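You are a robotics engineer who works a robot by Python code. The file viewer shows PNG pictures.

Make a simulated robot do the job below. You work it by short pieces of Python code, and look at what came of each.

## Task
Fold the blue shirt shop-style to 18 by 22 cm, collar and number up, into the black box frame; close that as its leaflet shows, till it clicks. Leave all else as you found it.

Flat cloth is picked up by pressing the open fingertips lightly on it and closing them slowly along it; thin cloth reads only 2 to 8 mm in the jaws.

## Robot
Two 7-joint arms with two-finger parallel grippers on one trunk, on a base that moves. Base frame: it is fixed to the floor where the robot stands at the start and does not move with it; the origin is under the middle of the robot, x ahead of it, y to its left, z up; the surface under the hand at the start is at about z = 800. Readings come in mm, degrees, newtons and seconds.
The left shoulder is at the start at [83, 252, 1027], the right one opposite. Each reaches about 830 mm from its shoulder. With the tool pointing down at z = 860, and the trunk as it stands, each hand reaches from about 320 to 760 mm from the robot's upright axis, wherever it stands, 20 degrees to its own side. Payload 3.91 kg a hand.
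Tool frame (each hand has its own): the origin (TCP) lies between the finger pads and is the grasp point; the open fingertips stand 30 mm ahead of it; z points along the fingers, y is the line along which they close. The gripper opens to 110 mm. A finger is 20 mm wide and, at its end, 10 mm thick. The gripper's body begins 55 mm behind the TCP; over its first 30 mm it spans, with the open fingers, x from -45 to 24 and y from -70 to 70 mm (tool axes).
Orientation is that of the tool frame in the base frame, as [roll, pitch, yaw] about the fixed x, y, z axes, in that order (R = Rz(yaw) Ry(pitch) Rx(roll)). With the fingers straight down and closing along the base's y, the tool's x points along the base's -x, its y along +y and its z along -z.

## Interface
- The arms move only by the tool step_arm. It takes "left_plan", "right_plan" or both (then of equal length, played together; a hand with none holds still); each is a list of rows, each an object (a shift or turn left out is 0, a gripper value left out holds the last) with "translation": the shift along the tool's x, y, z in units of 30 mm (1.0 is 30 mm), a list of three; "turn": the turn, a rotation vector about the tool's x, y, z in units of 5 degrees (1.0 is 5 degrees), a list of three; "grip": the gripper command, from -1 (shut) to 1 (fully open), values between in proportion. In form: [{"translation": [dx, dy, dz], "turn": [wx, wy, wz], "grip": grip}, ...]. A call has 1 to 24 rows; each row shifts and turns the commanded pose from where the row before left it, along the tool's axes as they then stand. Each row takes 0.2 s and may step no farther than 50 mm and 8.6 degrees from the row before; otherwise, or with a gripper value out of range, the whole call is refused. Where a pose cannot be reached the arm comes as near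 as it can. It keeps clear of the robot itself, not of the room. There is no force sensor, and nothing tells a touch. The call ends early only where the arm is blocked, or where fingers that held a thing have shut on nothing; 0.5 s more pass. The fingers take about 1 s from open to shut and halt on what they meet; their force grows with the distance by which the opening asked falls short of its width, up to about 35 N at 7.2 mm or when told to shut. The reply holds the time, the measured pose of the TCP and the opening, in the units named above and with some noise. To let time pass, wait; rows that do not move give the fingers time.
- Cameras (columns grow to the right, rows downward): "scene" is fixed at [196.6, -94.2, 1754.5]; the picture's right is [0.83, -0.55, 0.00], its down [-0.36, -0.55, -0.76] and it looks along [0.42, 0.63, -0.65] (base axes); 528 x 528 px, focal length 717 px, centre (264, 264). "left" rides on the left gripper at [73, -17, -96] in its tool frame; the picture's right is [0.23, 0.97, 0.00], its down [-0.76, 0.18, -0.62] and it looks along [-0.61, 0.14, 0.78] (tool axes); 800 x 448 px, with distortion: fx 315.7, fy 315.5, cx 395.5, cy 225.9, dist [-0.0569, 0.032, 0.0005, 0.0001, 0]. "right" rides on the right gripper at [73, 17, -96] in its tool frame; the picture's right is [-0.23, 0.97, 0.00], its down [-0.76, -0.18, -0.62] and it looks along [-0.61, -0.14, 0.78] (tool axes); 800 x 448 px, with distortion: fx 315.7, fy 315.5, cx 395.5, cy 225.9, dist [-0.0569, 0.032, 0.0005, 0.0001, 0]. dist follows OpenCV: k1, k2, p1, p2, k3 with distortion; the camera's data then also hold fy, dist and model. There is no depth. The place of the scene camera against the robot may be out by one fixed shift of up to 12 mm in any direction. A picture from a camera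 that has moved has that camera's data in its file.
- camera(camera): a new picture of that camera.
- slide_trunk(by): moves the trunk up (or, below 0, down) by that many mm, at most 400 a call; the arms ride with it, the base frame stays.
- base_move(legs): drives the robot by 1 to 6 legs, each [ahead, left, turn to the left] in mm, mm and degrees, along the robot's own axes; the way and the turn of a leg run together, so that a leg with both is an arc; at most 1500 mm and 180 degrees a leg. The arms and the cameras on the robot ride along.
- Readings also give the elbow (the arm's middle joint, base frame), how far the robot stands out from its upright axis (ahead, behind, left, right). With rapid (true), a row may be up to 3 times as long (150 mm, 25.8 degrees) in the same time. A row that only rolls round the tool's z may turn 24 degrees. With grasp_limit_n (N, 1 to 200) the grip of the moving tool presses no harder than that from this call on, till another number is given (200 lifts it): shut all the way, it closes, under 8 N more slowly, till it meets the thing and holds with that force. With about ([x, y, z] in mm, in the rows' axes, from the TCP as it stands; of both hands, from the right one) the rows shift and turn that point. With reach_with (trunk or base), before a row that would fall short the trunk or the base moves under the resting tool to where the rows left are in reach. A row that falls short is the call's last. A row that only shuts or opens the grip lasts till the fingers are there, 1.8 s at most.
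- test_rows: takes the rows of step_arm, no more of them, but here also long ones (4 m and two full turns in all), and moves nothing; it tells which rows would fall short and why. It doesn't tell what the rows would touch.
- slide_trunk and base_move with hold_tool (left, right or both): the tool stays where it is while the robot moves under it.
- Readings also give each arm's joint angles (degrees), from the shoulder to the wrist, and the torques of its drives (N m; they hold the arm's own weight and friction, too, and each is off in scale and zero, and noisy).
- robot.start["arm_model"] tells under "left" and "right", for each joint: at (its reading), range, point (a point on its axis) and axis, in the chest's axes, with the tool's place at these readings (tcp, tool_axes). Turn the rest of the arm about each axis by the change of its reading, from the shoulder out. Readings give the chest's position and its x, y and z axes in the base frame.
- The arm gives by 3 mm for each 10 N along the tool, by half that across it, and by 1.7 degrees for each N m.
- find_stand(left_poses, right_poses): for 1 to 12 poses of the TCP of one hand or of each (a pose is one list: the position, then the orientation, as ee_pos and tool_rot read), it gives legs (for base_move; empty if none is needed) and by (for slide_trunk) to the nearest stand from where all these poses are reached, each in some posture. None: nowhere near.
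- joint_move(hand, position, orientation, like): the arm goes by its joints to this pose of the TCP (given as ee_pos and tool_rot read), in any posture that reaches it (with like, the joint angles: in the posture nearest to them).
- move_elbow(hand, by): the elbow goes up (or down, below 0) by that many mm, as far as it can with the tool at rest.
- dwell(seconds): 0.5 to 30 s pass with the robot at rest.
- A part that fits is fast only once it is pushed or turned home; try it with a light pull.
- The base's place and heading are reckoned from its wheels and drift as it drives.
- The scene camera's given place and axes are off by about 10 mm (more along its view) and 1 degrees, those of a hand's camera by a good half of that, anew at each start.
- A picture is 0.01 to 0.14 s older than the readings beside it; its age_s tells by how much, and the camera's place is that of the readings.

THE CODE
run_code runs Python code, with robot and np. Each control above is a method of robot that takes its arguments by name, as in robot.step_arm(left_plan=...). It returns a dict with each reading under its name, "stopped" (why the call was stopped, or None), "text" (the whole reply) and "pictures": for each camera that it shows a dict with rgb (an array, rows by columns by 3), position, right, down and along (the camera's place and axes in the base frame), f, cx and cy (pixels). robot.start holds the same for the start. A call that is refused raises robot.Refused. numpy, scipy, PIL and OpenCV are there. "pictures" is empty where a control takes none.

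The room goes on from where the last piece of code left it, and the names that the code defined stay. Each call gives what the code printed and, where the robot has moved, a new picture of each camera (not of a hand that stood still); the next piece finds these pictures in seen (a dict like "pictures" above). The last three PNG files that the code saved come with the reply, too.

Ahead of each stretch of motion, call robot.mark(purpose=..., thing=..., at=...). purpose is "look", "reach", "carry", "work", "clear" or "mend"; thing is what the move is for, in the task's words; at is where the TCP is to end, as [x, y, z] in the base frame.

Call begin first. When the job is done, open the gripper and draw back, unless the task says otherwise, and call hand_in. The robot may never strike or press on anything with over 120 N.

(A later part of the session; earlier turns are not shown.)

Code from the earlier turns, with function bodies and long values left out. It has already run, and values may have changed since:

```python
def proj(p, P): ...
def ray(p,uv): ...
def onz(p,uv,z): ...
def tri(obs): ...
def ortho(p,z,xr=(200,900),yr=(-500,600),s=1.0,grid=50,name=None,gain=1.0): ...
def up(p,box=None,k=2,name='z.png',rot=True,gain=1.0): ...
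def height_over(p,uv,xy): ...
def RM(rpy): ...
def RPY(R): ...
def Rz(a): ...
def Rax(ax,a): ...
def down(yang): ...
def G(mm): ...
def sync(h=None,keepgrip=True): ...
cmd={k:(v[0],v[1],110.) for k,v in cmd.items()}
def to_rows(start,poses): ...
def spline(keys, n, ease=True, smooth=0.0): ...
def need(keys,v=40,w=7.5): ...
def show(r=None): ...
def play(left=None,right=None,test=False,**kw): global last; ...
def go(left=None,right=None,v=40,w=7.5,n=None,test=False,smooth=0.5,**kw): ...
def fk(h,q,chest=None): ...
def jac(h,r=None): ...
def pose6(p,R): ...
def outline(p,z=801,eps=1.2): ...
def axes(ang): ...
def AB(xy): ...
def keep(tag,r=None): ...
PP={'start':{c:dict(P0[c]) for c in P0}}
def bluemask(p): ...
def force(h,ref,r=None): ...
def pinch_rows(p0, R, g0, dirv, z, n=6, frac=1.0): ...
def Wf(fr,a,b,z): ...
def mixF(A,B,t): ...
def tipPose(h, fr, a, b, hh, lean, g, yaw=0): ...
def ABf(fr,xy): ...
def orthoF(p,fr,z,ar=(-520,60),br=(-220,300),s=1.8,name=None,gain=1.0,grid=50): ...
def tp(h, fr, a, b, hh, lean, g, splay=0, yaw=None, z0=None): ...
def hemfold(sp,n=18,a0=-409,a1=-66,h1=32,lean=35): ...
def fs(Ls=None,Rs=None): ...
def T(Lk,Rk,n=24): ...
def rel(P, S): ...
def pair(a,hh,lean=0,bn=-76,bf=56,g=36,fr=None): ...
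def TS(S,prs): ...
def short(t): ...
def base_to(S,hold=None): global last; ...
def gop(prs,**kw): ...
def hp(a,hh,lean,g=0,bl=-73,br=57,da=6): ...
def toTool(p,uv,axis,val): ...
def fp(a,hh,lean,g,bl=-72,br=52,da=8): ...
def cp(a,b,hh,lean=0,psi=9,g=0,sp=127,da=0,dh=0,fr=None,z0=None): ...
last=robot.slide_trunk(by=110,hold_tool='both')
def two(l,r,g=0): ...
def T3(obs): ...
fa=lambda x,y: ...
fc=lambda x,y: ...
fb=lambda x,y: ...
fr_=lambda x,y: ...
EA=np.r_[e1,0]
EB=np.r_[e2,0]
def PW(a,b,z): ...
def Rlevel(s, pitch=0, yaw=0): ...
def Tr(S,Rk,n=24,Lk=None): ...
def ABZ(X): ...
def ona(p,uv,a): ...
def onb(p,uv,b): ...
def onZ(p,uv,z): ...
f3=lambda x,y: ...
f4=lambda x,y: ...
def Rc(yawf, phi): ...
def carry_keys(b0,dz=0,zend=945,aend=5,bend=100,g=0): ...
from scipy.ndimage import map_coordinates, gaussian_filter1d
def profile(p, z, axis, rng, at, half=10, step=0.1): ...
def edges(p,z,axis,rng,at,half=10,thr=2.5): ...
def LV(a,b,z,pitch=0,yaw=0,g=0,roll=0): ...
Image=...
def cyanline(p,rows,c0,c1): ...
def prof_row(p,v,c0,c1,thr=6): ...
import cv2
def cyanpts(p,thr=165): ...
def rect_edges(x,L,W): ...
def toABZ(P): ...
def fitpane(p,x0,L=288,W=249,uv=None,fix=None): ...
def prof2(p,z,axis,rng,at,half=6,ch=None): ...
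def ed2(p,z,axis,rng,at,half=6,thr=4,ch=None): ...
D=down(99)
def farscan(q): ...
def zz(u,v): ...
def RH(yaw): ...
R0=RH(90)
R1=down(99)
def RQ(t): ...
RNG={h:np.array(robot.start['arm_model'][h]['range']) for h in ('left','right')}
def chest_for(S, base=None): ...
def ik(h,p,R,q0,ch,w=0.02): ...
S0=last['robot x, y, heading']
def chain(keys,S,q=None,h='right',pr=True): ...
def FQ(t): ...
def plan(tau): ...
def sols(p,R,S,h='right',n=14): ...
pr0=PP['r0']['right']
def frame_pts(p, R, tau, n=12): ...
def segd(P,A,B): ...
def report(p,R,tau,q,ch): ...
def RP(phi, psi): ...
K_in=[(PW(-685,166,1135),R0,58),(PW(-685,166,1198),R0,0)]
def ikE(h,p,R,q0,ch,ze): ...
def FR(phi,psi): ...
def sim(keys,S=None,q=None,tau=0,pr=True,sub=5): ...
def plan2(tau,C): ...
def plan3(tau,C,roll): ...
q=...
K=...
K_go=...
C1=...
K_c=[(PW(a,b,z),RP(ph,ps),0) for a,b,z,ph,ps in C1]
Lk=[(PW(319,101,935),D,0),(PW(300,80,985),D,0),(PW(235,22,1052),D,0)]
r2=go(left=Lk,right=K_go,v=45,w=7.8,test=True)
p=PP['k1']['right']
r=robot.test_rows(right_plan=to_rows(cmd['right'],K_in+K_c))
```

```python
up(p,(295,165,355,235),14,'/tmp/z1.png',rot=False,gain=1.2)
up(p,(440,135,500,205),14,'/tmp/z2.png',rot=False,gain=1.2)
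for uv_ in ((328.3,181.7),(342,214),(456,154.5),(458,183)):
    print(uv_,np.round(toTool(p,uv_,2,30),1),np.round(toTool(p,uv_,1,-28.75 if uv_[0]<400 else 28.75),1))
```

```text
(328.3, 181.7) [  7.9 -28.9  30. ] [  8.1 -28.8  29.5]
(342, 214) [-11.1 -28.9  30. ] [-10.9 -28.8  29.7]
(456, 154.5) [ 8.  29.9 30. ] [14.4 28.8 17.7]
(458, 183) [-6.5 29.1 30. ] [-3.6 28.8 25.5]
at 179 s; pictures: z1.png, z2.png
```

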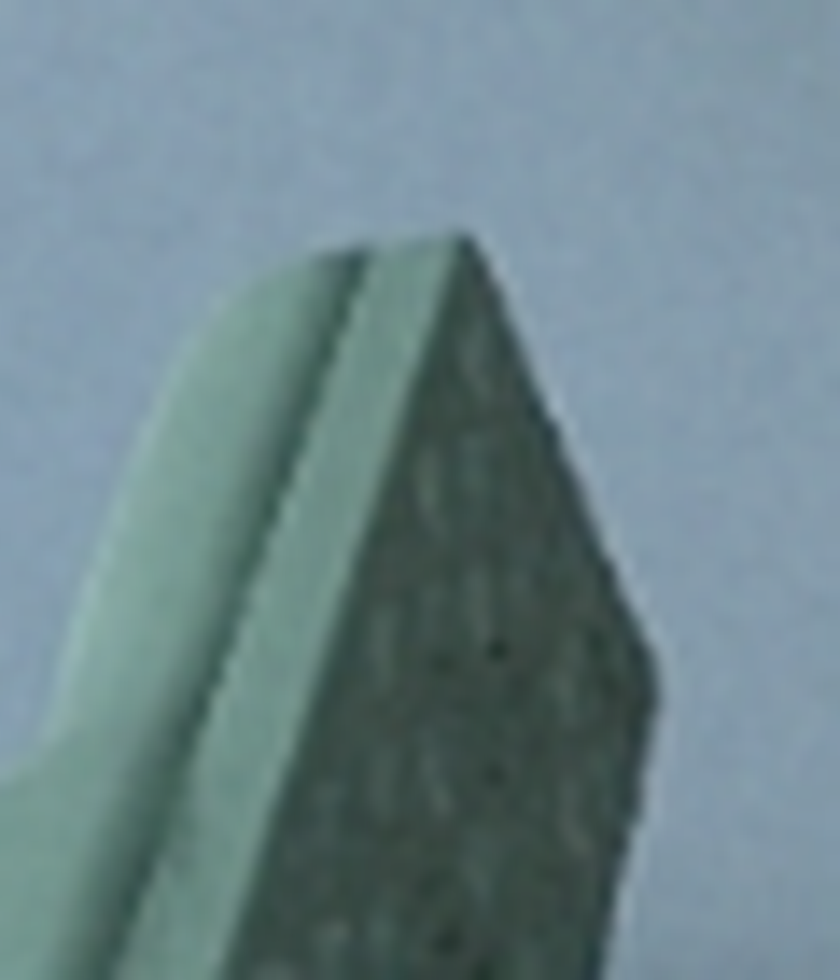

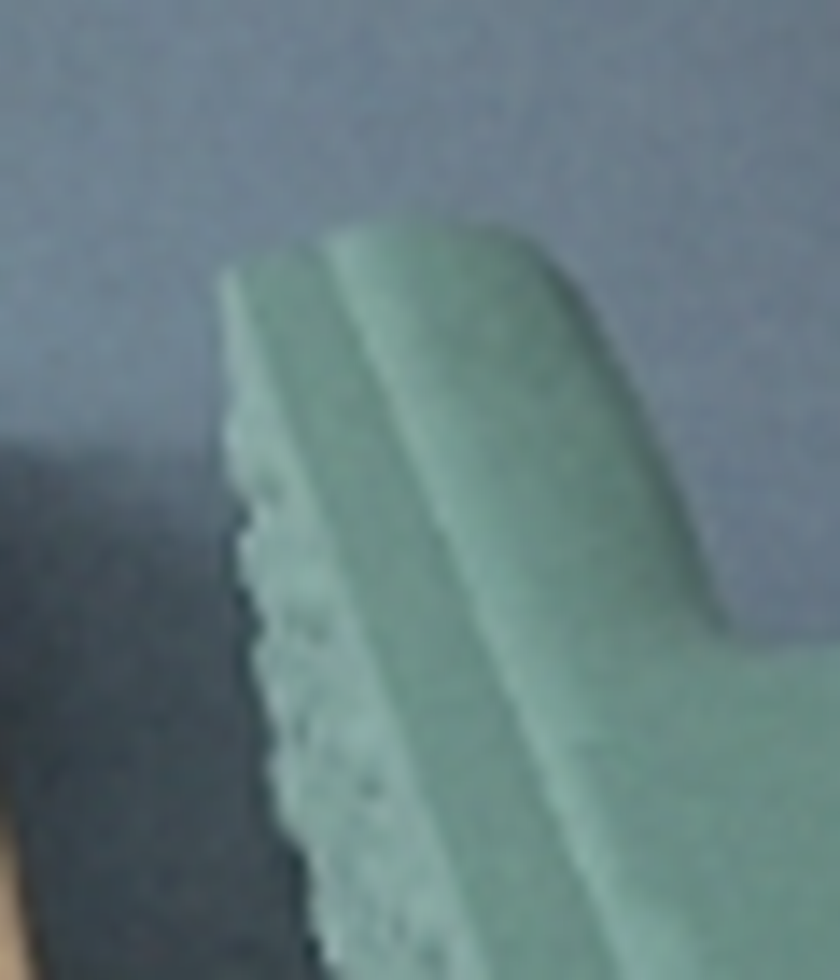

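```python
rows=[(PW(-685,b,1134),R0,g) for b,g in ((132,57),(152,52),(165,47),(168.3,42),(168.3,30),(168.3,0),(168.3,0))]
r=play(right=rows);show();keep('k2');refk=last
p=PP['k2']['right'];print(ABZ(p['tcp']))
up(p,(280,60,560,320),5,'/tmp/z1.png',rot=False,gain=1.2)
K_c=[(PW(a,b,z),RP(ph,ps),0) for a,b,z,ph,ps in C1]
r=robot.test_rows(right_plan=to_rows(cmd['right'],[(PW(-685,168.3,1198),R0,0)]+K_c));print(r['text'])
```

```text
left [454.1, 457.9, 1053.0] [-179.8, -0.1, -171.1] open 0.0 err [-0.9  0.4  1. ] elbow [183.0, 579.0, 1160.1]
    q [134.8, 80.4, -89.3, 117.6, 101.5, -104.6, 38.6] tau [9.2, -3.78, 8.57, -0.88, -0.01, -0.04, 0.04]
right [742.7, -429.4, 1134.1] [-90.0, -0.1, -81.1] open 32.4 err [-0.7 -1.2  0.1] elbow [274.9, -577.0, 1187.0]
    q [60.9, 101.9, -41.2, 117.4, -21.3, -22.1, 28.8] tau [5.79, 10.49, 7.58, -1.84, -0.24, -0.46, 0.09]
t 181.2 stopped None base [128.1, -11.9, 9.0] chest [175.1, -4.2, 1142.6] [0.8794, 0.1393, -0.4551] [-397.0, 118.0]
[-686.   167.4 1134.1]
every row is in reach
at 181 s; pictures: scene, right, z1.png
```

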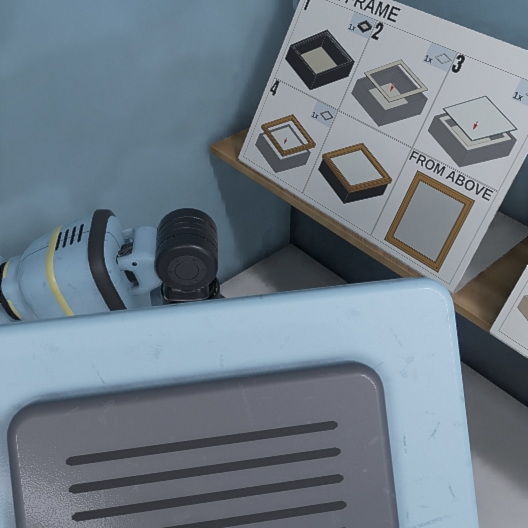

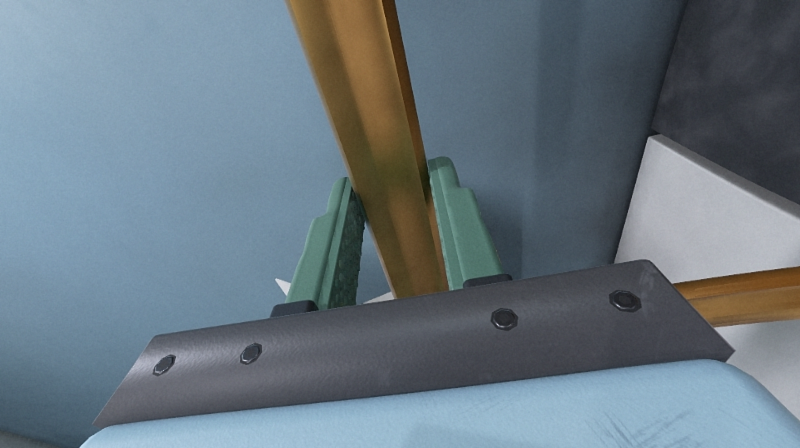

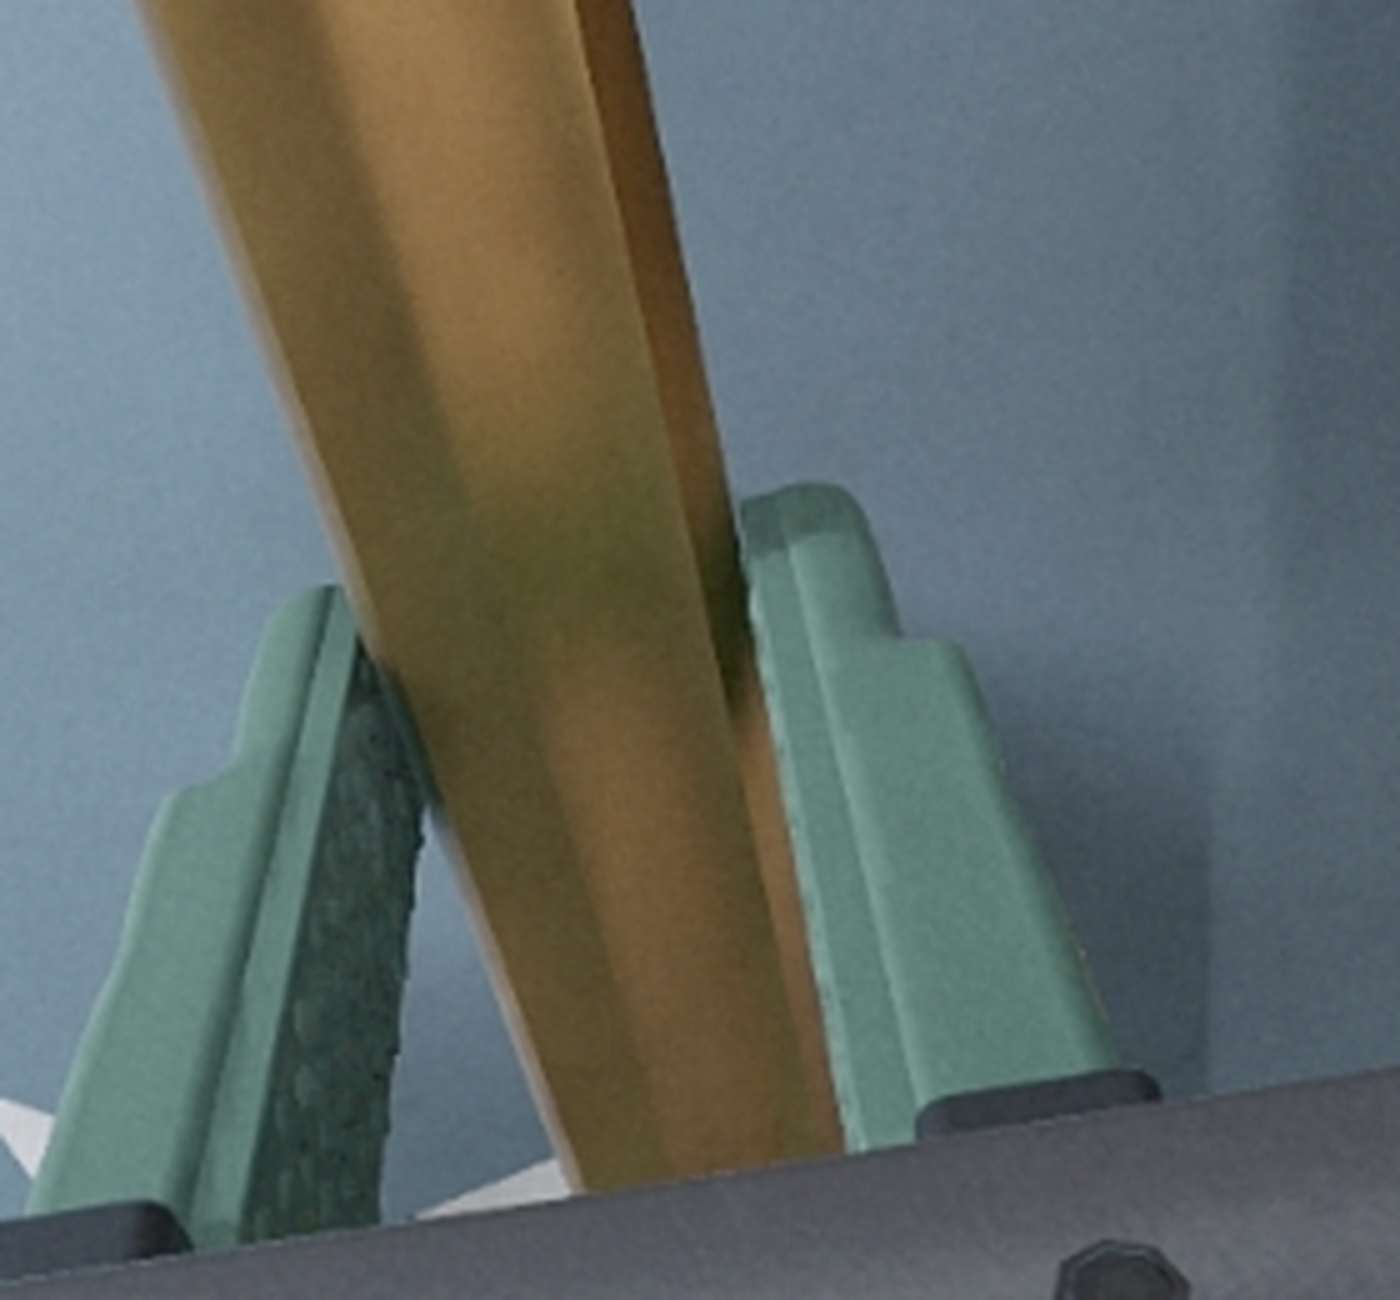

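```python
p1=PP['k1']['right'];p2=PP['k2']['right']
def prof_col(p,u,v0,v1,thr=4):
    g=p['rgb'][v0:v1,u-1:u+2].astype(float).mean(1)
    d=np.linalg.norm(gaussian_filter1d(g,0.8,axis=0,order=1),axis=1);o=[]
    for i in range(1,len(d)-1):
        if d[i]>thr and d[i]>=d[i-1] and d[i]>d[i+1]: o.append(v0+i+0.5*(d[i-1]-d[i+1])/(d[i-1]-2*d[i]+d[i+1]))
    return o
for p,u,v0,v1 in ((p1,470,255,290),(p1,640,220,270),(p1,730,205,260),(p2,730,260,335),(p2,780,255,335)):
    vs=prof_col(p,u,v0,v1);print(u,np.round(vs,1))
    for b in (184,194,200): print('    ',b,[np.round(onb(p,(u,v),b)[[0,2]],1).tolist() for v in vs])
for v in (20,80,130):
    us=prof_row(p2,v,280,440,4);print(v,us)
    for b in (180,185,194): print('   ',b,[round(float(onb(p2,(u,v),b)[2]),1) for u in us])
```

```text
470 [261.5 266.3 270.4 274.  277.1 282.9 286.9]
     184 [[-588.9, 1101.4], [-583.8, 1101.8], [-579.4, 1102.2], [-575.5, 1102.5], [-572.0, 1102.8], [-565.3, 1103.3], [-560.6, 1103.7]]
     194 [[-578.4, 1100.5], [-573.0, 1100.9], [-568.3, 1101.3], [-564.2, 1101.6], [-560.4, 1101.9], [-553.4, 1102.5], [-548.4, 1102.9]]
     200 [[-572.0, 1099.9], [-566.5, 1100.3], [-561.6, 1100.7], [-557.4, 1101.1], [-553.5, 1101.4], [-546.2, 1102.0], [-541.0, 1102.4]]
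640 [230.4 237.1 246.1 259. ]
     184 [[-591.5, 985.0], [-585.0, 983.5], [-575.8, 981.4], [-561.8, 978.1]]
     194 [[-581.1, 976.9], [-574.2, 975.3], [-564.5, 973.0], [-549.6, 969.5]]
     200 [[-574.9, 972.0], [-567.8, 970.4], [-557.7, 968.0], [-542.3, 964.4]]
730 [214.6 220.9 228.5 231.  241.9 249.4 258.2]
     184 [[-592.6, 931.1], [-586.8, 928.8], [-579.5, 926.1], [-576.9, 925.1], [-565.8, 920.9], [-557.7, 917.8], [-547.7, 914.1]]
     194 [[-582.4, 919.6], [-576.1, 917.3], [-568.4, 914.3], [-565.7, 913.3], [-553.8, 908.8], [-545.2, 905.6], [-534.7, 901.6]]
     200 [[-576.2, 912.8], [-569.7, 910.3], [-561.7, 907.3], [-558.9, 906.2], [-546.7, 901.6], [-537.8, 898.2], [-526.9, 894.1]]
730 [274.6 282.2 287.8 294.6 314.7 319.8 322.3 325.4]
     184 [[-599.8, 970.9], [-593.0, 968.3], [-587.8, 966.3], [-581.2, 963.9], [-560.2, 956.0], [-554.4, 953.8], [-551.5, 952.7], [-547.8, 951.3]]
     194 [[-585.6, 957.9], [-578.2, 955.1], [-572.5, 953.0], [-565.4, 950.3], [-542.4, 941.7], [-536.1, 939.3], [-533.0, 938.1], [-529.0, 936.6]]
     200 [[-577.0, 950.1], [-569.3, 947.2], [-563.4, 945.0], [-555.9, 942.1], [-531.8, 933.1], [-525.1, 930.6], [-521.9, 929.4], [-517.7, 927.8]]
780 [260.1 268.  274.2 275.8 286.9 290.1 306.1 312.  315.7 320.2]
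     184 [[-607.0, 952.8], [-600.4, 949.9], [-595.1, 947.5], [-593.7, 946.9], [-583.6, 942.4], [-580.6, 941.0], [-564.5, 933.9], [-558.2, 931.1], [-554.1, 929.3], [-549.0, 927.1]]
     194 [[-593.4, 938.2], [-586.3, 935.0], [-580.5, 932.5], [-579.0, 931.8], [-567.9, 926.9], [-564.7, 925.4], [-547.2, 917.7], [-540.2, 914.6], [-535.8, 912.7], [-530.2, 910.2]]
     200 [[-585.3, 929.5], [-577.8, 926.1], [-571.7, 923.4], [-570.1, 922.7], [-558.5, 917.6], [-555.1, 916.0], [-536.8, 907.9], [-529.5, 904.7], [-524.8, 902.7], [-519.0, 900.1]]
20 [292, 299, 306, 312, 327, 331, 337, 366, 383, 386, 398]
    180 [1147.8, 1145.8, 1143.8, 1142.1, 1137.8, 1136.7, 1135.0, 1126.8, 1121.9, 1121.1, 1117.7]
    185 [1149.3, 1147.2, 1145.1, 1143.3, 1138.8, 1137.7, 1135.9, 1127.2, 1122.2, 1121.3, 1117.7]
    194 [1151.9, 1149.6, 1147.4, 1145.5, 1140.6, 1139.3, 1137.4, 1128.1, 1122.6, 1121.7, 1117.8]
80 [314, 317, 346, 351, 382, 396, 399, 404, 410]
    180 [1147.8, 1146.8, 1137.7, 1136.1, 1126.4, 1122.0, 1121.0, 1119.5, 1117.6]
    185 [1149.2, 1148.3, 1138.7, 1137.0, 1126.8, 1122.2, 1121.3, 1119.6, 1117.6]
    194 [1151.9, 1150.8, 1140.5, 1138.7, 1127.7, 1122.7, 1121.6, 1119.9, 1117.7]
130 [333, 336, 365, 410, 420]
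    180 [1147.5, 1146.5, 1136.5, 1120.9, 1117.5]
    185 [1149.0, 1147.9, 1137.4, 1121.1, 1117.5]
    194 [1151.6, 1150.4, 1139.1, 1121.5, 1117.6]
at 181 s; pictures: none, as the robot has not moved
```

```python
def ratio_prof(p,lo,hi,xs):
    # colour profile over the ratio y/z of rays in tool axes, averaged along the bar
    t=np.arange(lo,hi,0.0002);G=[]
    for x in xs:
        d=np.stack([np.full_like(t,x),t,np.ones_like(t)],1)@p['Rt'].T
        uv=proj(p,p['position']+100*d);G.append([map_coordinates(p['rgb'][...,c].astype(float),[uv[:,1],uv[:,0]],order=1) for c in range(3)])
    return t,np.mean(G,0)
def pk(t,g,thr,s=6):
    d=np.linalg.norm(gaussian_filter1d(g,s,axis=1,order=1),axis=0)
    return [(round(t[i],4),round(d[i],1)) for i in range(2,len(t)-2) if d[i]>thr and d[i]>=d[i-1] and d[i]>d[i+1]]
for xs in (np.linspace(-.12,-.05,15),np.linspace(-.25,-.15,15),np.linspace(-.4,-.3,15)):
    a=pk(*ratio_prof(p1,-.26,.03,xs),0.15);b=pk(*ratio_prof(p2,-.36,.03,xs),0.12)
    print(a);print(b)
print(p1['Rt'].T@(p1['position']-p1['tcp']),p2['Rt'].T@(p2['position']-p2['tcp']),ABZ(p1['position']),ABZ(p2['position']))
```

```text
[(np.float64(-0.203), np.float64(1.9)), (np.float64(-0.1908), np.float64(1.2)), (np.float64(-0.183), np.float64(0.3)), (np.float64(-0.173), np.float64(0.2)), (np.float64(-0.1314), np.float64(1.1)), (np.float64(-0.1136), np.float64(0.2)), (np.float64(-0.087), np.float64(0.2)), (np.float64(-0.068), np.float64(0.3)), (np.float64(-0.0624), np.float64(0.3)), (np.float64(-0.036), np.float64(1.7)), (np.float64(-0.0308), np.float64(6.2)), (np.float64(-0.0082), np.float64(6.2))]
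[(np.float64(-0.292), np.float64(1.4)), (np.float64(-0.2802), np.float64(0.7)), (np.float64(-0.2698), np.float64(0.3)), (np.float64(-0.2646), np.float64(0.3)), (np.float64(-0.2502), np.float64(0.2)), (np.float64(-0.2426), np.float64(0.1)), (np.float64(-0.2284), np.float64(0.1)), (np.float64(-0.217), np.float64(0.1)), (np.float64(-0.195), np.float64(0.5)), (np.float64(-0.187), np.float64(0.9)), (np.float64(-0.1806), np.float64(0.4)), (np.float64(-0.163), np.float64(0.1)), (np.float64(-0.1118), np.float64(0.2)), (np.float64(-0.1038), np.float64(0.2)), (np.float64(-0.1), np.float64(0.2)), (np.float64(-0.0894), np.float64(0.3)), (np.float64(-0.08), np.float64(0.3)), (np.float64(-0.0506), np.float64(1.4)), (np.float64(-0.0452), np.float64(6.0)), (np.float64(-0.04), np.float64(0.3)), (np.float64(-0.0302), np.float64(0.1)), (np.float64(-0.0124), np.float64(5.7)), (np.float64(0.0278), np.float64(0.9))]
[(np.float64(-0.2016), np.float64(1.7)), (np.float64(-0.1902), np.float64(1.5)), (np.float64(-0.1802), np.float64(0.2)), (np.float64(-0.1752), np.float64(0.2)), (np.float64(-0.1638), np.float64(0.2)), (np.float64(-0.1364), np.float64(0.3)), (np.float64(-0.1296), np.float64(1.1)), (np.float64(-0.1234), np.float64(0.5)), (np.float64(-0.1174), np.float64(0.3)), (np.float64(-0.081), np.float64(0.2)), (np.float64(-0.0686), np.float64(0.3)), (np.float64(-0.0644), np.float64(0.2)), (np.float64(-0.057), np.float64(0.2)), (np.float64(-0.0512), np.float64(0.3)), (np.float64(-0.048), np.float64(0.3)), (np.float64(-0.0354), np.float64(0.9)), (np.float64(-0.0302), np.float64(3.3)), (np.float64(-0.0072), np.float64(5.6))]
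[(np.float64(-0.2916), np.float64(1.4)), (np.float64(-0.2794), np.float64(1.2)), (np.float64(-0.2692), np.float64(0.2)), (np.float64(-0.2594), np.float64(0.2)), (np.float64(-0.23), np.float64(0.2)), (np.float64(-0.1968), np.float64(0.4)), (np.float64(-0.1878), np.float64(0.7)), (np.float64(-0.1754), np.float64(0.3)), (np.float64(-0.1676), np.float64(0.2)), (np.float64(-0.1134), np.float64(0.2)), (np.float64(-0.1052), np.float64(0.2)), (np.float64(-0.0998), np.float64(0.2)), (np.float64(-0.0944), np.float64(0.2)), (np.float64(-0.0894), np.float64(0.2)), (np.float64(-0.0834), np.float64(0.2)), (np.float64(-0.0786), np.float64(0.2)), (np.float64(-0.072), np.float64(0.1)), (np.float64(-0.0508), np.float64(0.8)), (np.float64(-0.0452), np.float64(3.9)), (np.float64(-0.0394), np.float64(0.2)), (np.float64(-0.031), np.float64(0.2)), (np.float64(-0.0122), np.float64(5.2))]
[(np.float64(-0.2004), np.float64(1.4)), (np.float64(-0.1896), np.float64(2.2)), (np.float64(-0.1426), np.float64(0.2)), (np.float64(-0.1284), np.float64(1.0)), (np.float64(-0.1226), np.float64(0.5)), (np.float64(-0.116), np.float64(0.3)), (np.float64(-0.0684), np.float64(0.2)), (np.float64(-0.057), np.float64(0.3)), (np.float64(-0.053), np.float64(0.3)), (np.float64(-0.0498), np.float64(0.3)), (np.float64(-0.0352), np.float64(0.4)), (np.float64(-0.0292), np.float64(1.7)), (np.float64(-0.0064), np.float64(4.4))]
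[(np.float64(-0.2914), np.float64(1.2)), (np.float64(-0.2794), np.float64(1.9)), (np.float64(-0.2258), np.float64(0.1)), (np.float64(-0.211), np.float64(0.1)), (np.float64(-0.1876), np.float64(0.7)), (np.float64(-0.1174), np.float64(0.1)), (np.float64(-0.0994), np.float64(0.2)), (np.float64(-0.0954), np.float64(0.2)), (np.float64(-0.0808), np.float64(0.2)), (np.float64(-0.0688), np.float64(0.1)), (np.float64(-0.051), np.float64(0.3)), (np.float64(-0.045), np.float64(1.8)), (np.float64(-0.0288), np.float64(0.1)), (np.float64(-0.0118), np.float64(4.5))]
[ 73.3  18.2 -95.9] [ 73.4  17.9 -95.5] [-759.9   21.4 1116.9] [-759.3   71.8 1116.3]
at 181 s; pictures: none, as the robot has not moved
```

```python
robot.mark(purpose="carry",thing="gilt front of the frame",at=[float(x) for x in PW(60,101,915)])
lift=[(PW(-685,168.3,z),R0,0) for z in (1142,1160,1180,1196)]
K=[(PW(-685,168.3,1196),R0,0),(PW(-665,167,1207),RP(5,0),0)]+K_c[:3]
rows=lift+spline(K,need(K,38,7),smooth=0.5)
r=play(right=rows,test=True)
if 'every row' in r['text']:
    r=play(right=rows);show();keep('k3');p3=PP['k3']['right']
    print(force('right',refk))
    for xs in (np.linspace(-.12,-.05,15),np.linspace(-.4,-.3,15)):
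        print([(float(a),float(b)) for a,b in pk(*ratio_prof(p3,-.36,.03,xs),0.6)])
    up(p3,(280,60,560,320),5,'/tmp/z1.png',rot=False,gain=1.2)
```

```text
every row is in reach
left [454.6, 457.7, 1053.0] [-179.8, -0.1, -171.1] open 0.0 err [-0.4  0.2  1. ] elbow [183.0, 579.0, 1160.1]
    q [134.8, 80.4, -89.3, 117.6, 101.5, -104.6, 38.6] tau [8.85, -3.37, 8.33, -0.78, 0.02, -0.01, 0.03]
right [696.4, -188.9, 1134.3] [-147.7, 0.0, -107.9] open 32.4 err [-0.5 -1.3 -0.7] elbow [414.1, -390.8, 1376.0]
    q [-1.3, 146.7, 38.8, 111.2, 100.0, -65.1, -3.1] tau [14.29, 2.07, 6.72, -7.4, -0.49, -0.42, 0.06]
t 185.1 stopped None base [128.1, -11.8, 9.0] chest [175.4, -4.3, 1142.8] [0.8795, 0.1394, -0.4551] [-397.0, 118.0]
[  1.7  18.5 -18. ]
[(-0.294, 3.8), (-0.288, 1.0), (-0.0438, 0.6), (-0.0102, 2.6)]
[(-0.2942, 1.7), (-0.2878, 1.0), (-0.2764, 1.6), (-0.0432, 1.0), (-0.01, 6.4)]
at 185 s; pictures: scene, right, z1.png
```

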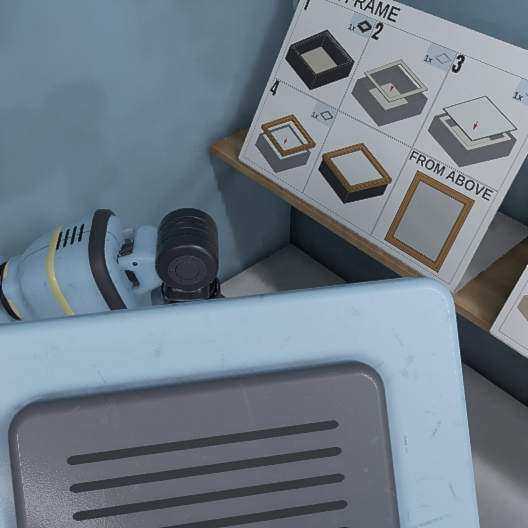

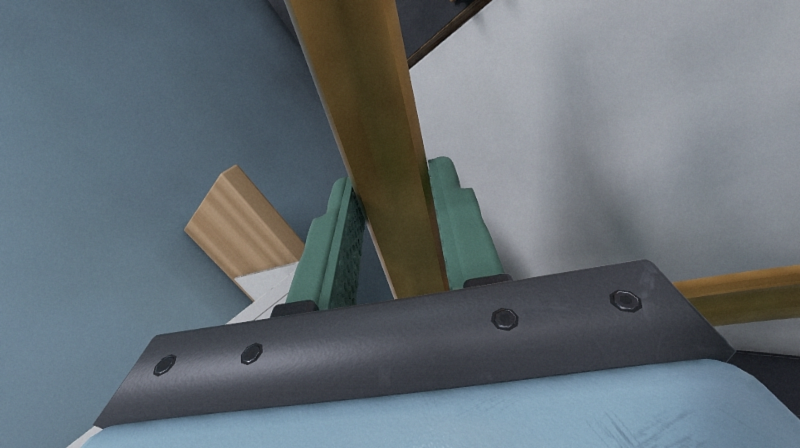

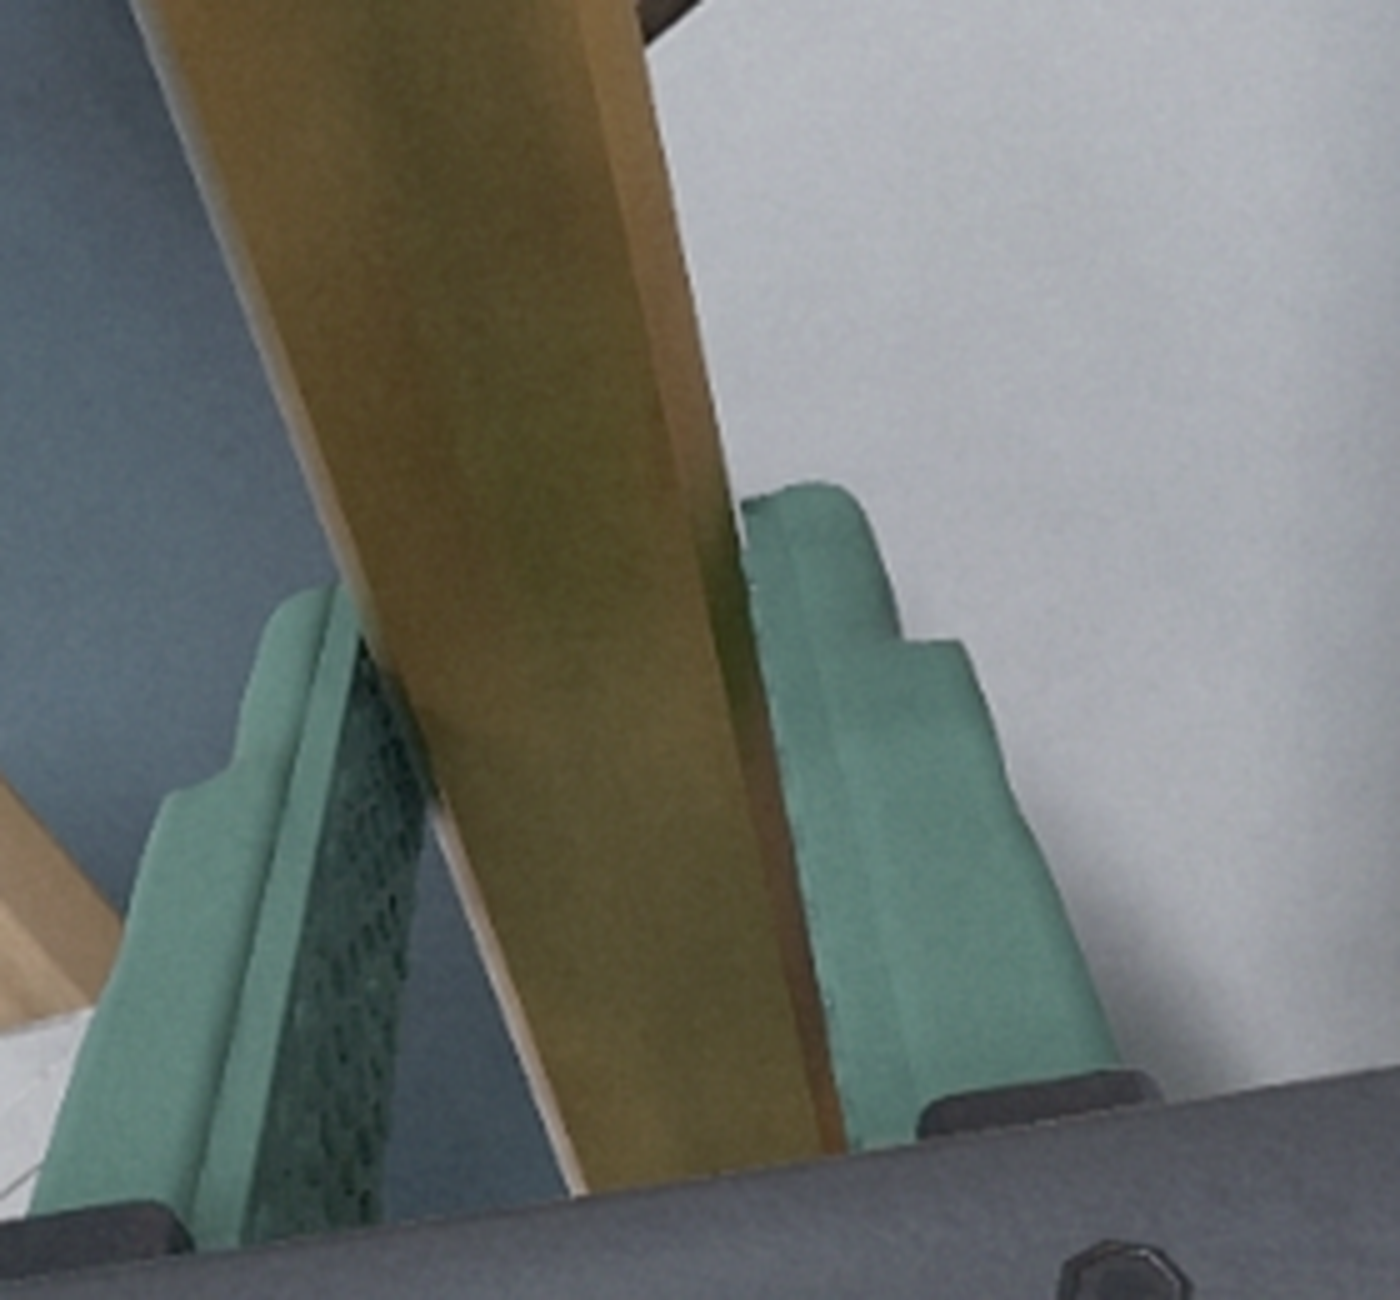

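```python
r=robot.test_rows(right_plan=to_rows(cmd['right'],K_c[3:]));print(r['text'])
r=go(right=K_c[3:],v=38,w=7,test=True)
sim([cmd['right']]+K_c[3:]);
q=np.array(last['right_joint angles']);ch=chest_for(S0)
for ze in (1376,1330,1290,1250,1210,1170,1130):
    for i in range(3): q,e=ikE('right',cmd['right'][0],cmd['right'][1],q,ch,ze)
    print(ze,round(e,1),np.round(q),np.round(ABZ(fk('right',q,ch)[2][3])))
```

```text
right hand would fall short: row 1, 2, 3 (row 1: joint 2 at its end (1 is at the shoulder); short by 32.0 mm and 7.0 degrees; another posture of the arm reaches the last pose; with reach_with the robot looks for a place from which the rows are in reach)
right hand would fall short: row 5, 6, 7, 8, 9, 10, 11, 12, 13, 14 (row 5: joint 2 at its end (1 is at the shoulder); short by 22.0 mm and 5.0 degrees; another posture of the arm reaches the last pose; with reach_with the robot looks for a place from which the rows are in reach)
21.9 tcp [-330.  155. 1075.] z [-0.2  0.2 -1. ] a -436..-6 b -143..283 zmin 966 up 231 fore 180 q [ -47  146   90  102   91 -101   29] 1215
77.4 tcp [-220.  145. 1015.] z [-0.1  0.  -1. ] a -262..113 b -53..292 zmin 965 up 341 fore 214 q [-54 146  90 107  95 -87  63] 1179
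132.2 tcp [-119.  137.  972.] z [ 0.  0. -1.] a -174..225 b -7..364 zmin 949 up 479 fore 266 q [-60 146  90 112  91 -74  94] 1147
1376 0.0 [ -2. 146.  40. 111. 100. -66.  -3.] [-599. -147. 1372.]
1330 0.0 [-12. 139.  54. 111.  92. -77.  -2.] [-629. -127. 1330.]
1290 0.0 [-22. 135.  68. 111.  87. -87.  -2.] [-646. -108. 1290.]
1250 0.0 [-34. 133.  83. 111.  81. -96.  -3.] [-654.  -90. 1250.]
1210 0.0 [ -46.  133.   98.  111.   76. -104.   -5.] [-654.  -73. 1210.]
1170 0.0 [ -57.  135.  112.  111.   69. -112.   -8.] [-646.  -57. 1170.]
1130 0.0 [ -59.  135.  115.  111.   68. -114.   -8.] [-644.  -54. 1163.]
at 185 s; pictures: scene
```

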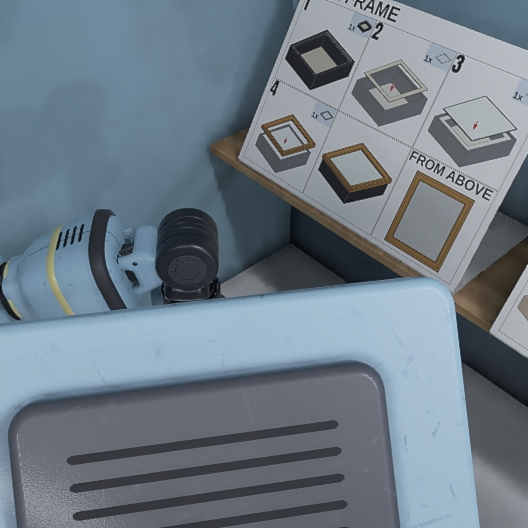

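```python
th=[]
for t in ['start','h5','c1','c3','c4','c6','m2','m6','r0']:
    im=PP[t]['scene']['rgb'].copy();cv2.putText(im,t,(5,20),0,.7,(255,0,0),2);th.append(im)
Image.fromarray(np.vstack([np.hstack(th[i:i+3]) for i in (0,3,6)])).save('/tmp/z1.png')
for t in ('c3','c4','c5','c6','m2','m4','m6'):
    print(t,[ (np.round(ABZ(PP[t][h]['tcp'])).tolist(),np.round([PP[t][h]['Rt'][:,0]@EA,PP[t][h]['Rt'][:,0]@EB],1).tolist()) for h in ('left','right')])
import sys
src=[k for k in sys.modules['linecache'].cache.keys() if not k.startswith('/')]
print(len(src),src[:5])
```

```text
c3 [([53.0, 17.0, 1074.0], [0.3, -0.9]), ([12.0, 137.0, 1069.0], [-0.3, 0.9])]
c4 [([245.0, 38.0, 931.0], [0.0, -1.0]), ([239.0, 164.0, 929.0], [-0.0, 1.0])]
c5 [([302.0, 36.0, 877.0], [-0.0, -1.0]), ([303.0, 161.0, 877.0], [-0.0, 1.0])]
c6 [([216.0, 35.0, 1005.0], [0.0, -1.0]), ([214.0, 162.0, 1005.0], [0.0, 1.0])]
m2 [([136.0, 21.0, 845.0], [-0.0, -1.0]), ([183.0, 199.0, 844.0], [0.0, 1.0])]
m4 [([130.0, 21.0, 1035.0], [0.0, -1.0]), ([150.0, 179.0, 1036.0], [0.0, 1.0])]
m6 [([131.0, 22.0, 1036.0], [-0.0, -1.0]), ([150.0, 178.0, 1036.0], [0.0, 1.0])]
136 ['code0', 'code1', 'code2', 'code3', 'code4']
at 185 s; pictures: z1.png
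```

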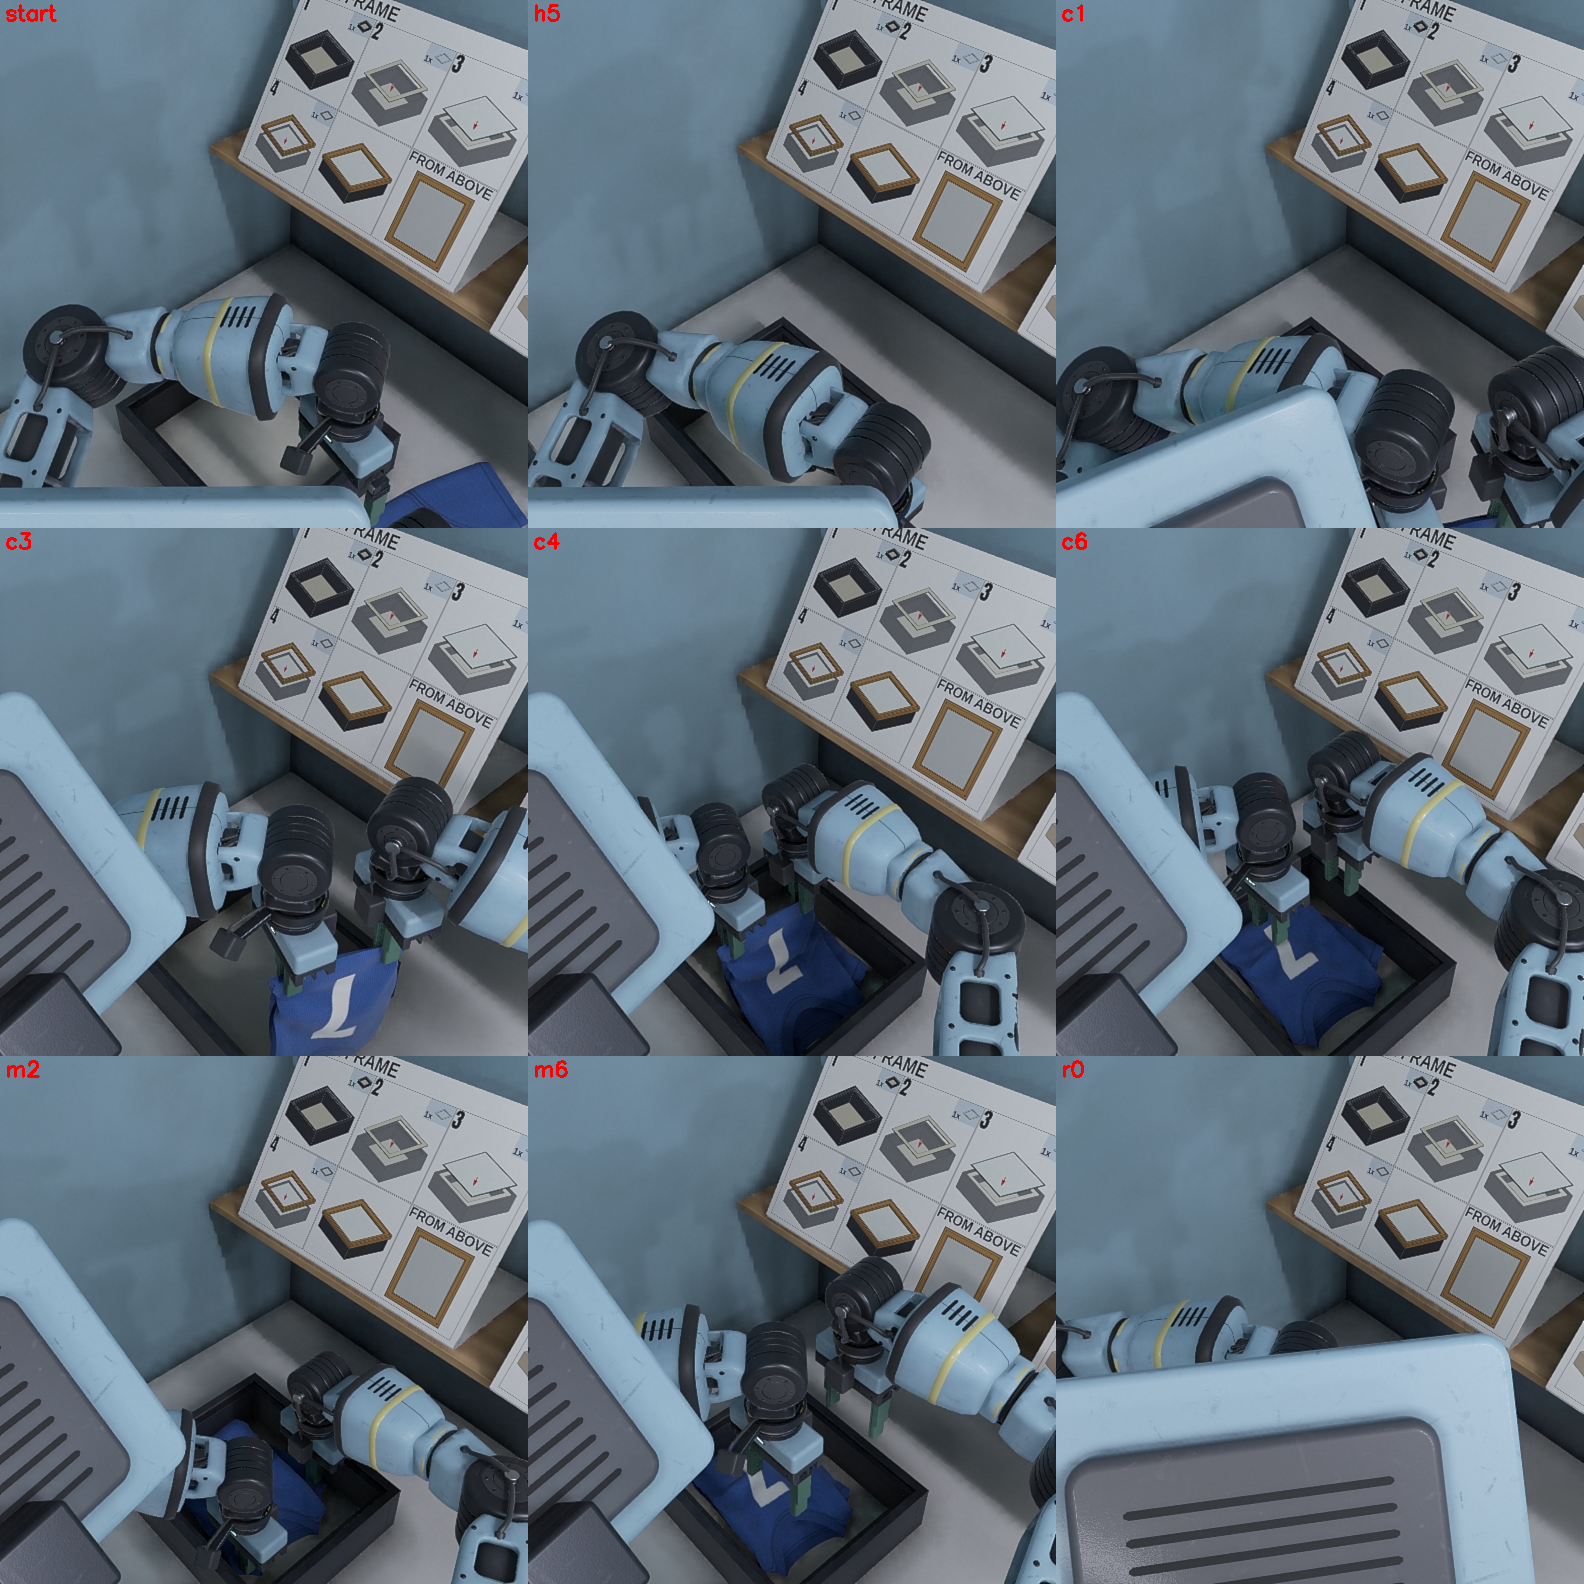

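```python
def margin(h,q): return np.minimum(q-RNG[h][:,0],RNG[h][:,1]-q)
def best_post(h,p,R,S,q0,zes=(1300,1260,1220,1180,1140,1100)):
    ch=chest_for(S);out=[]
    q=np.array(q0,float)
    for ze in zes:
        for i in range(3): q,e=ikE(h,p,R,q,ch,ze)
        out.append((round(margin(h,q).min(),1) if e<1 else -round(e),np.round(q).astype(int).tolist(),int(fk(h,q,ch)[2][3][2])))
    return max(out)
qf=[-40,138,85,95,85,-100,90]
for S in ((128,-12,45),(138,60,45),(138,60,53),(138,60,58),(138,60,63),(128,30,60)):
    print(S,[best_post('right',PW(60,101,z),R1,S,qf) for z in (965,912)])
ql=last['left_joint angles']
for S in (S0,(138,60,53)):
    print(S,'left',[(ab,best_post('left',PW(*ab,930),D,S,ql)[0]) for ab in ((60,101),(360,101),(209,-30),(209,235),(360,235),(60,235),(-100,120))])
    print(S,'right normal',[(ab,best_post('right',PW(*ab,930),D,S,[125,20,-95,90,85,-95,80])[0]) for ab in ((60,101),(360,101),(209,-30),(209,235),(360,235),(60,235))])
```

```text
(128, -12, 45) [(-40, [-60, 146, 90, 103, 92, -86, 105], 1147), (-40, [-65, 146, 88, 102, 87, -82, 105], 1121)]
(138, 60, 45) [(np.float64(2.1), [-62, 145, 92, 109, 92, -93, 110], 1140), (np.float64(1.7), [-61, 145, 82, 109, 89, -83, 111], 1140)]
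(138, 60, 53) [(np.float64(13.5), [-51, 134, 80, 118, 96, -85, 114], 1180), (np.float64(11.6), [-50, 135, 69, 118, 93, -75, 115], 1180)]
(138, 60, 58) [(np.float64(18.5), [-37, 128, 63, 123, 100, -77, 115], 1220), (np.float64(18.0), [-48, 128, 66, 123, 91, -75, 117], 1180)]
(138, 60, 63) [(np.float64(16.6), [-21, 126, 44, 127, 104, -69, 115], 1260), (np.float64(16.8), [-33, 125, 48, 127, 94, -67, 119], 1220)]
(128, 30, 60) [(np.float64(17.7), [-38, 129, 63, 118, 101, -77, 113], 1220), (np.float64(17.9), [-48, 129, 66, 118, 93, -75, 115], 1180)]
[128.1, -11.9, 9.0] left [((60, 101), np.float64(32.4)), ((360, 101), np.float64(30.6)), ((209, -30), np.float64(10.7)), ((209, 235), np.float64(29.4)), ((360, 235), np.float64(31.2)), ((60, 235), np.float64(34.9)), ((-100, 120), np.float64(37.0))]
[128.1, -11.9, 9.0] right normal [((60, 101), -32), ((360, 101), -248), ((209, -30), -125), ((209, 235), -169), ((360, 235), -277), ((60, 235), -76)]
(138, 60, 53) left [((60, 101), np.float64(1.7)), ((360, 101), np.float64(17.3)), ((209, -30), np.float64(36.3)), ((209, 235), -61), ((360, 235), -79), ((60, 235), -82), ((-100, 120), -80)]
(138, 60, 53) right normal [((60, 101), np.float64(26.1)), ((360, 101), -3), ((209, -30), np.float64(35.2)), ((209, 235), np.float64(31.4)), ((360, 235), -44), ((60, 235), np.float64(35.3))]
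at 185 s; pictures: none, as the robot has not moved
```

```python
S1=(138,60,53);S0=last['robot x, y, heading']
def ride(k,Sa,Sb):
    Rr=Rz(Sb[2]-Sa[2]);return (Rr@(k[0]-[Sa[0],Sa[1],0])+[Sb[0],Sb[1],0],Rr@k[1],k[2])
pre=ride((PW(30,101,962),R1,0),S1,S0);print(ABZ(pre[0]))
K2=[(PW(-442,155,1088),RP(72,48),0),(PW(-435,135,1038),RP(84,75),0),(PW(-418,92,995),RP(90,105),0),pre]
qq,w=sim([cmd['right']]+K2)
r=go(right=K2,v=38,w=7,test=True)
for t in np.linspace(0,1,6):
    S=tuple(np.array(S0)+(np.array(S1)-S0)*t);k=ride(pre,S0,S);P,C=frame_pts(k[0],k[1],0)
    print(np.round(S),np.round(ABZ(k[0])),np.round(toABZ(C)[:,:2]).tolist(),best_post('left',cmd['left'][0],D,S,last['left_joint angles']))
```

```text
[-393.7   48.4  962. ]
0.0 tcp [-442.  155. 1088.] z [-0.2  0.2 -0.9] a -556..-126 b -150..278 zmin 968 up 252 fore 214 q [-13 146  44 103 109 -75   9] 1341
0.0 tcp [-435.  135. 1038.] z [-0.1  0.  -1. ] a -490..-96 b -87..281 zmin 982 up 292 fore 214 q [-17 145  42 102 119 -72  32] 1321
0.0 tcp [-418.   92.  995.] z [ 0.  0. -1.] a -470..-75 b -53..315 zmin 972 up 301 fore 214 q [-15 144  36 113 120 -60  65] 1323
0.0 tcp [-394.   48.  962.] z [ 0.  0. -1.] a -506..-65 b -67..373 zmin 939 up 335 fore 214 q [-15 146  34 123 115 -53 105] 1327
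every row is in reach
[128. -12.   9.] [-394.   48.  962.] [[-303.0, -67.0], [-506.0, 143.0], [-268.0, 373.0], [-65.0, 163.0]] (np.float64(10.1), [132, 80, -86, 118, 101, -105, 39], 1157)
[130.   3.  18.] [-313.   81.  962.] [[-241.0, -47.0], [-409.0, 191.0], [-139.0, 382.0], [30.0, 144.0]] (np.float64(19.2), [151, 63, -112, 112, 107, -92, 38], 1221)
[132.  17.  27.] [-228.  102.  962.] [[-177.0, -35.0], [-306.0, 227.0], [-10.0, 374.0], [120.0, 112.0]] (np.float64(22.5), [140, 49, -101, 106, 106, -92, 38], 1220)
[134.  31.  35.] [-142.  113.  962.] [[-112.0, -31.0], [-200.0, 248.0], [115.0, 348.0], [204.0, 69.0]] (np.float64(25.5), [145, 34, -109, 98, 112, -84, 33], 1260)
[136.  46.  44.] [-55. 113. 962.] [[-47.0, -34.0], [-92.0, 255.0], [235.0, 305.0], [280.0, 17.0]] (np.float64(28.4), [142, 20, -105, 90, 113, -84, 30], 1260)
[138.  60.  53.] [ 30. 101. 962.] [[15.0, -45.0], [15.0, 247.0], [346.0, 247.0], [346.0, -45.0]] (np.float64(29.4), [141, 7, -104, 80, 115, -84, 25], 1260)
at 185 s; pictures: scene
```

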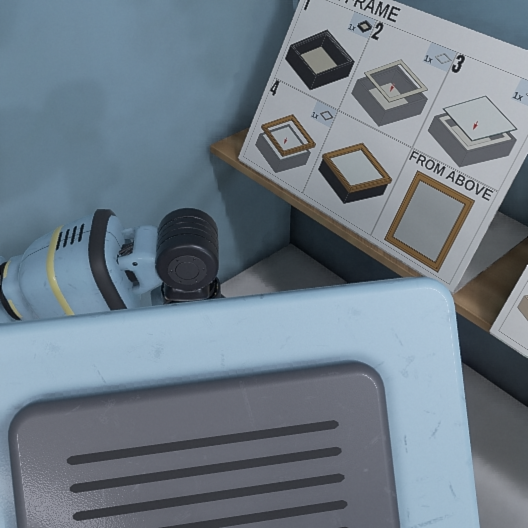

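```python
for uv_ in ((810/4,80+770/4),(520/4,80+1120/4),(880/4,80+800/4)):
    print([np.round(ona(pr0,uv_,a)) for a in (-300,-330,-360)])
K2=[(PW(-442,160,1084),RP(72,50),0),(PW(-435,135,1036),RP(84,76),0),(PW(-418,92,995),RP(90,105),0),pre]
r=go(right=K2,v=38,w=7,test=True)
```

```text
[array([-300., -439.,  788.]), array([-330., -188.,  968.]), array([-360.,   62., 1148.])]
[array([-300., -313., 1025.]), array([-330., -116., 1104.]), array([-360.,   81., 1183.])]
[array([ -300., -1027.,   370.]), array([-330., -526.,  728.]), array([-360.,  -25., 1086.])]
every row is in reach
at 185 s; pictures: scene
```

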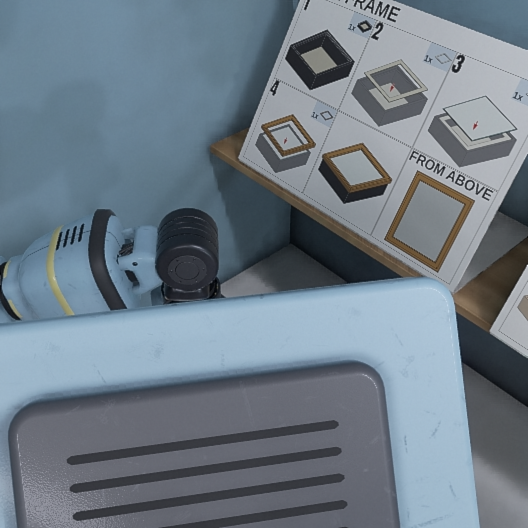

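```python
for z in (700,750,800,850,900,950):
    A=onZ(pr0,(50/4,80+508/4),z);B=onZ(pr0,(785/4,80+765/4),z);print(z,np.round(A),np.round(B),round((A[0]+B[0])/2),np.round(ona(pr0,(498/4,80+1082/4),B[0])))
```

```text
700 [  72. -565.  700.] [-272. -565.  700.] -100 [-272. -412.  975.]
750 [  28. -495.  750.] [-281. -495.  750.] -127 [-281. -357.  998.]
800 [ -15. -425.  800.] [-291. -425.  800.] -153 [-291. -302. 1021.]
850 [ -58. -355.  850.] [-301. -355.  850.] -179 [-301. -247. 1044.]
900 [-102. -285.  900.] [-310. -285.  900.] -206 [-310. -192. 1067.]
950 [-145. -215.  950.] [-320. -215.  950.] -232 [-320. -137. 1090.]
at 185 s; pictures: none, as the robot has not moved
```

```python
r=go(right=K2,v=38,w=7);show();keep('k4');p4=PP['k4']['right']
for xs in (np.linspace(-.12,-.05,15),np.linspace(-.4,-.3,15)):
    print([(float(a),float(b)) for a,b in pk(*ratio_prof(p4,-.36,.03,xs),0.6)])
print(prof_col(p2,780,255,335),prof_col(p4,780,255,335))
```

```text
left [454.5, 457.8, 1053.0] [-179.8, -0.1, -171.1] open 0.0 err [-0.5  0.3  1. ] elbow [182.8, 579.0, 1159.1]
    q [134.8, 80.4, -89.2, 117.6, 101.5, -104.6, 38.6] tau [9.24, -3.64, 8.43, -0.87, 0.0, -0.06, 0.03]
right [578.4, -161.0, 961.4] [179.9, -0.4, 145.4] open 32.4 err [-1.  -1.7 -0.6] elbow [478.9, -427.8, 1272.2]
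    q [-25.7, 136.2, 48.7, 123.2, 106.3, -65.2, 109.7] tau [15.43, 1.49, 8.28, -4.11, -0.07, -0.02, 0.08]
t 189.6 stopped None base [128.0, -11.9, 9.0] chest [175.6, -4.2, 1142.3] [0.8791, 0.1394, -0.4558] [-397.0, 118.0]
[(-0.2864, 1.6), (-0.2738, 3.8), (-0.041, 1.9), (-0.0084, 9.0)]
[(-0.2896, 2.3), (-0.2732, 2.9), (-0.0406, 1.8), (-0.0074, 8.2)]
[np.float64(260.1186376352633), np.float64(268.03946824226824), np.float64(274.20969974624666), np.float64(275.8002807171593), np.float64(286.9415426831151), np.float64(290.09717789297724), np.float64(306.0720221767069), np.float64(312.0111601069071), np.float64(315.68896237162045), np.float64(320.19845684054326)] [np.float64(257.92644306753135), np.float64(261.60259406436023), np.float64(265.99609901307485), np.float64(270.06832918884885), np.float64(285.38206833550646), np.float64(318.3001861958136)]
at 190 s; pictures: scene, right
```

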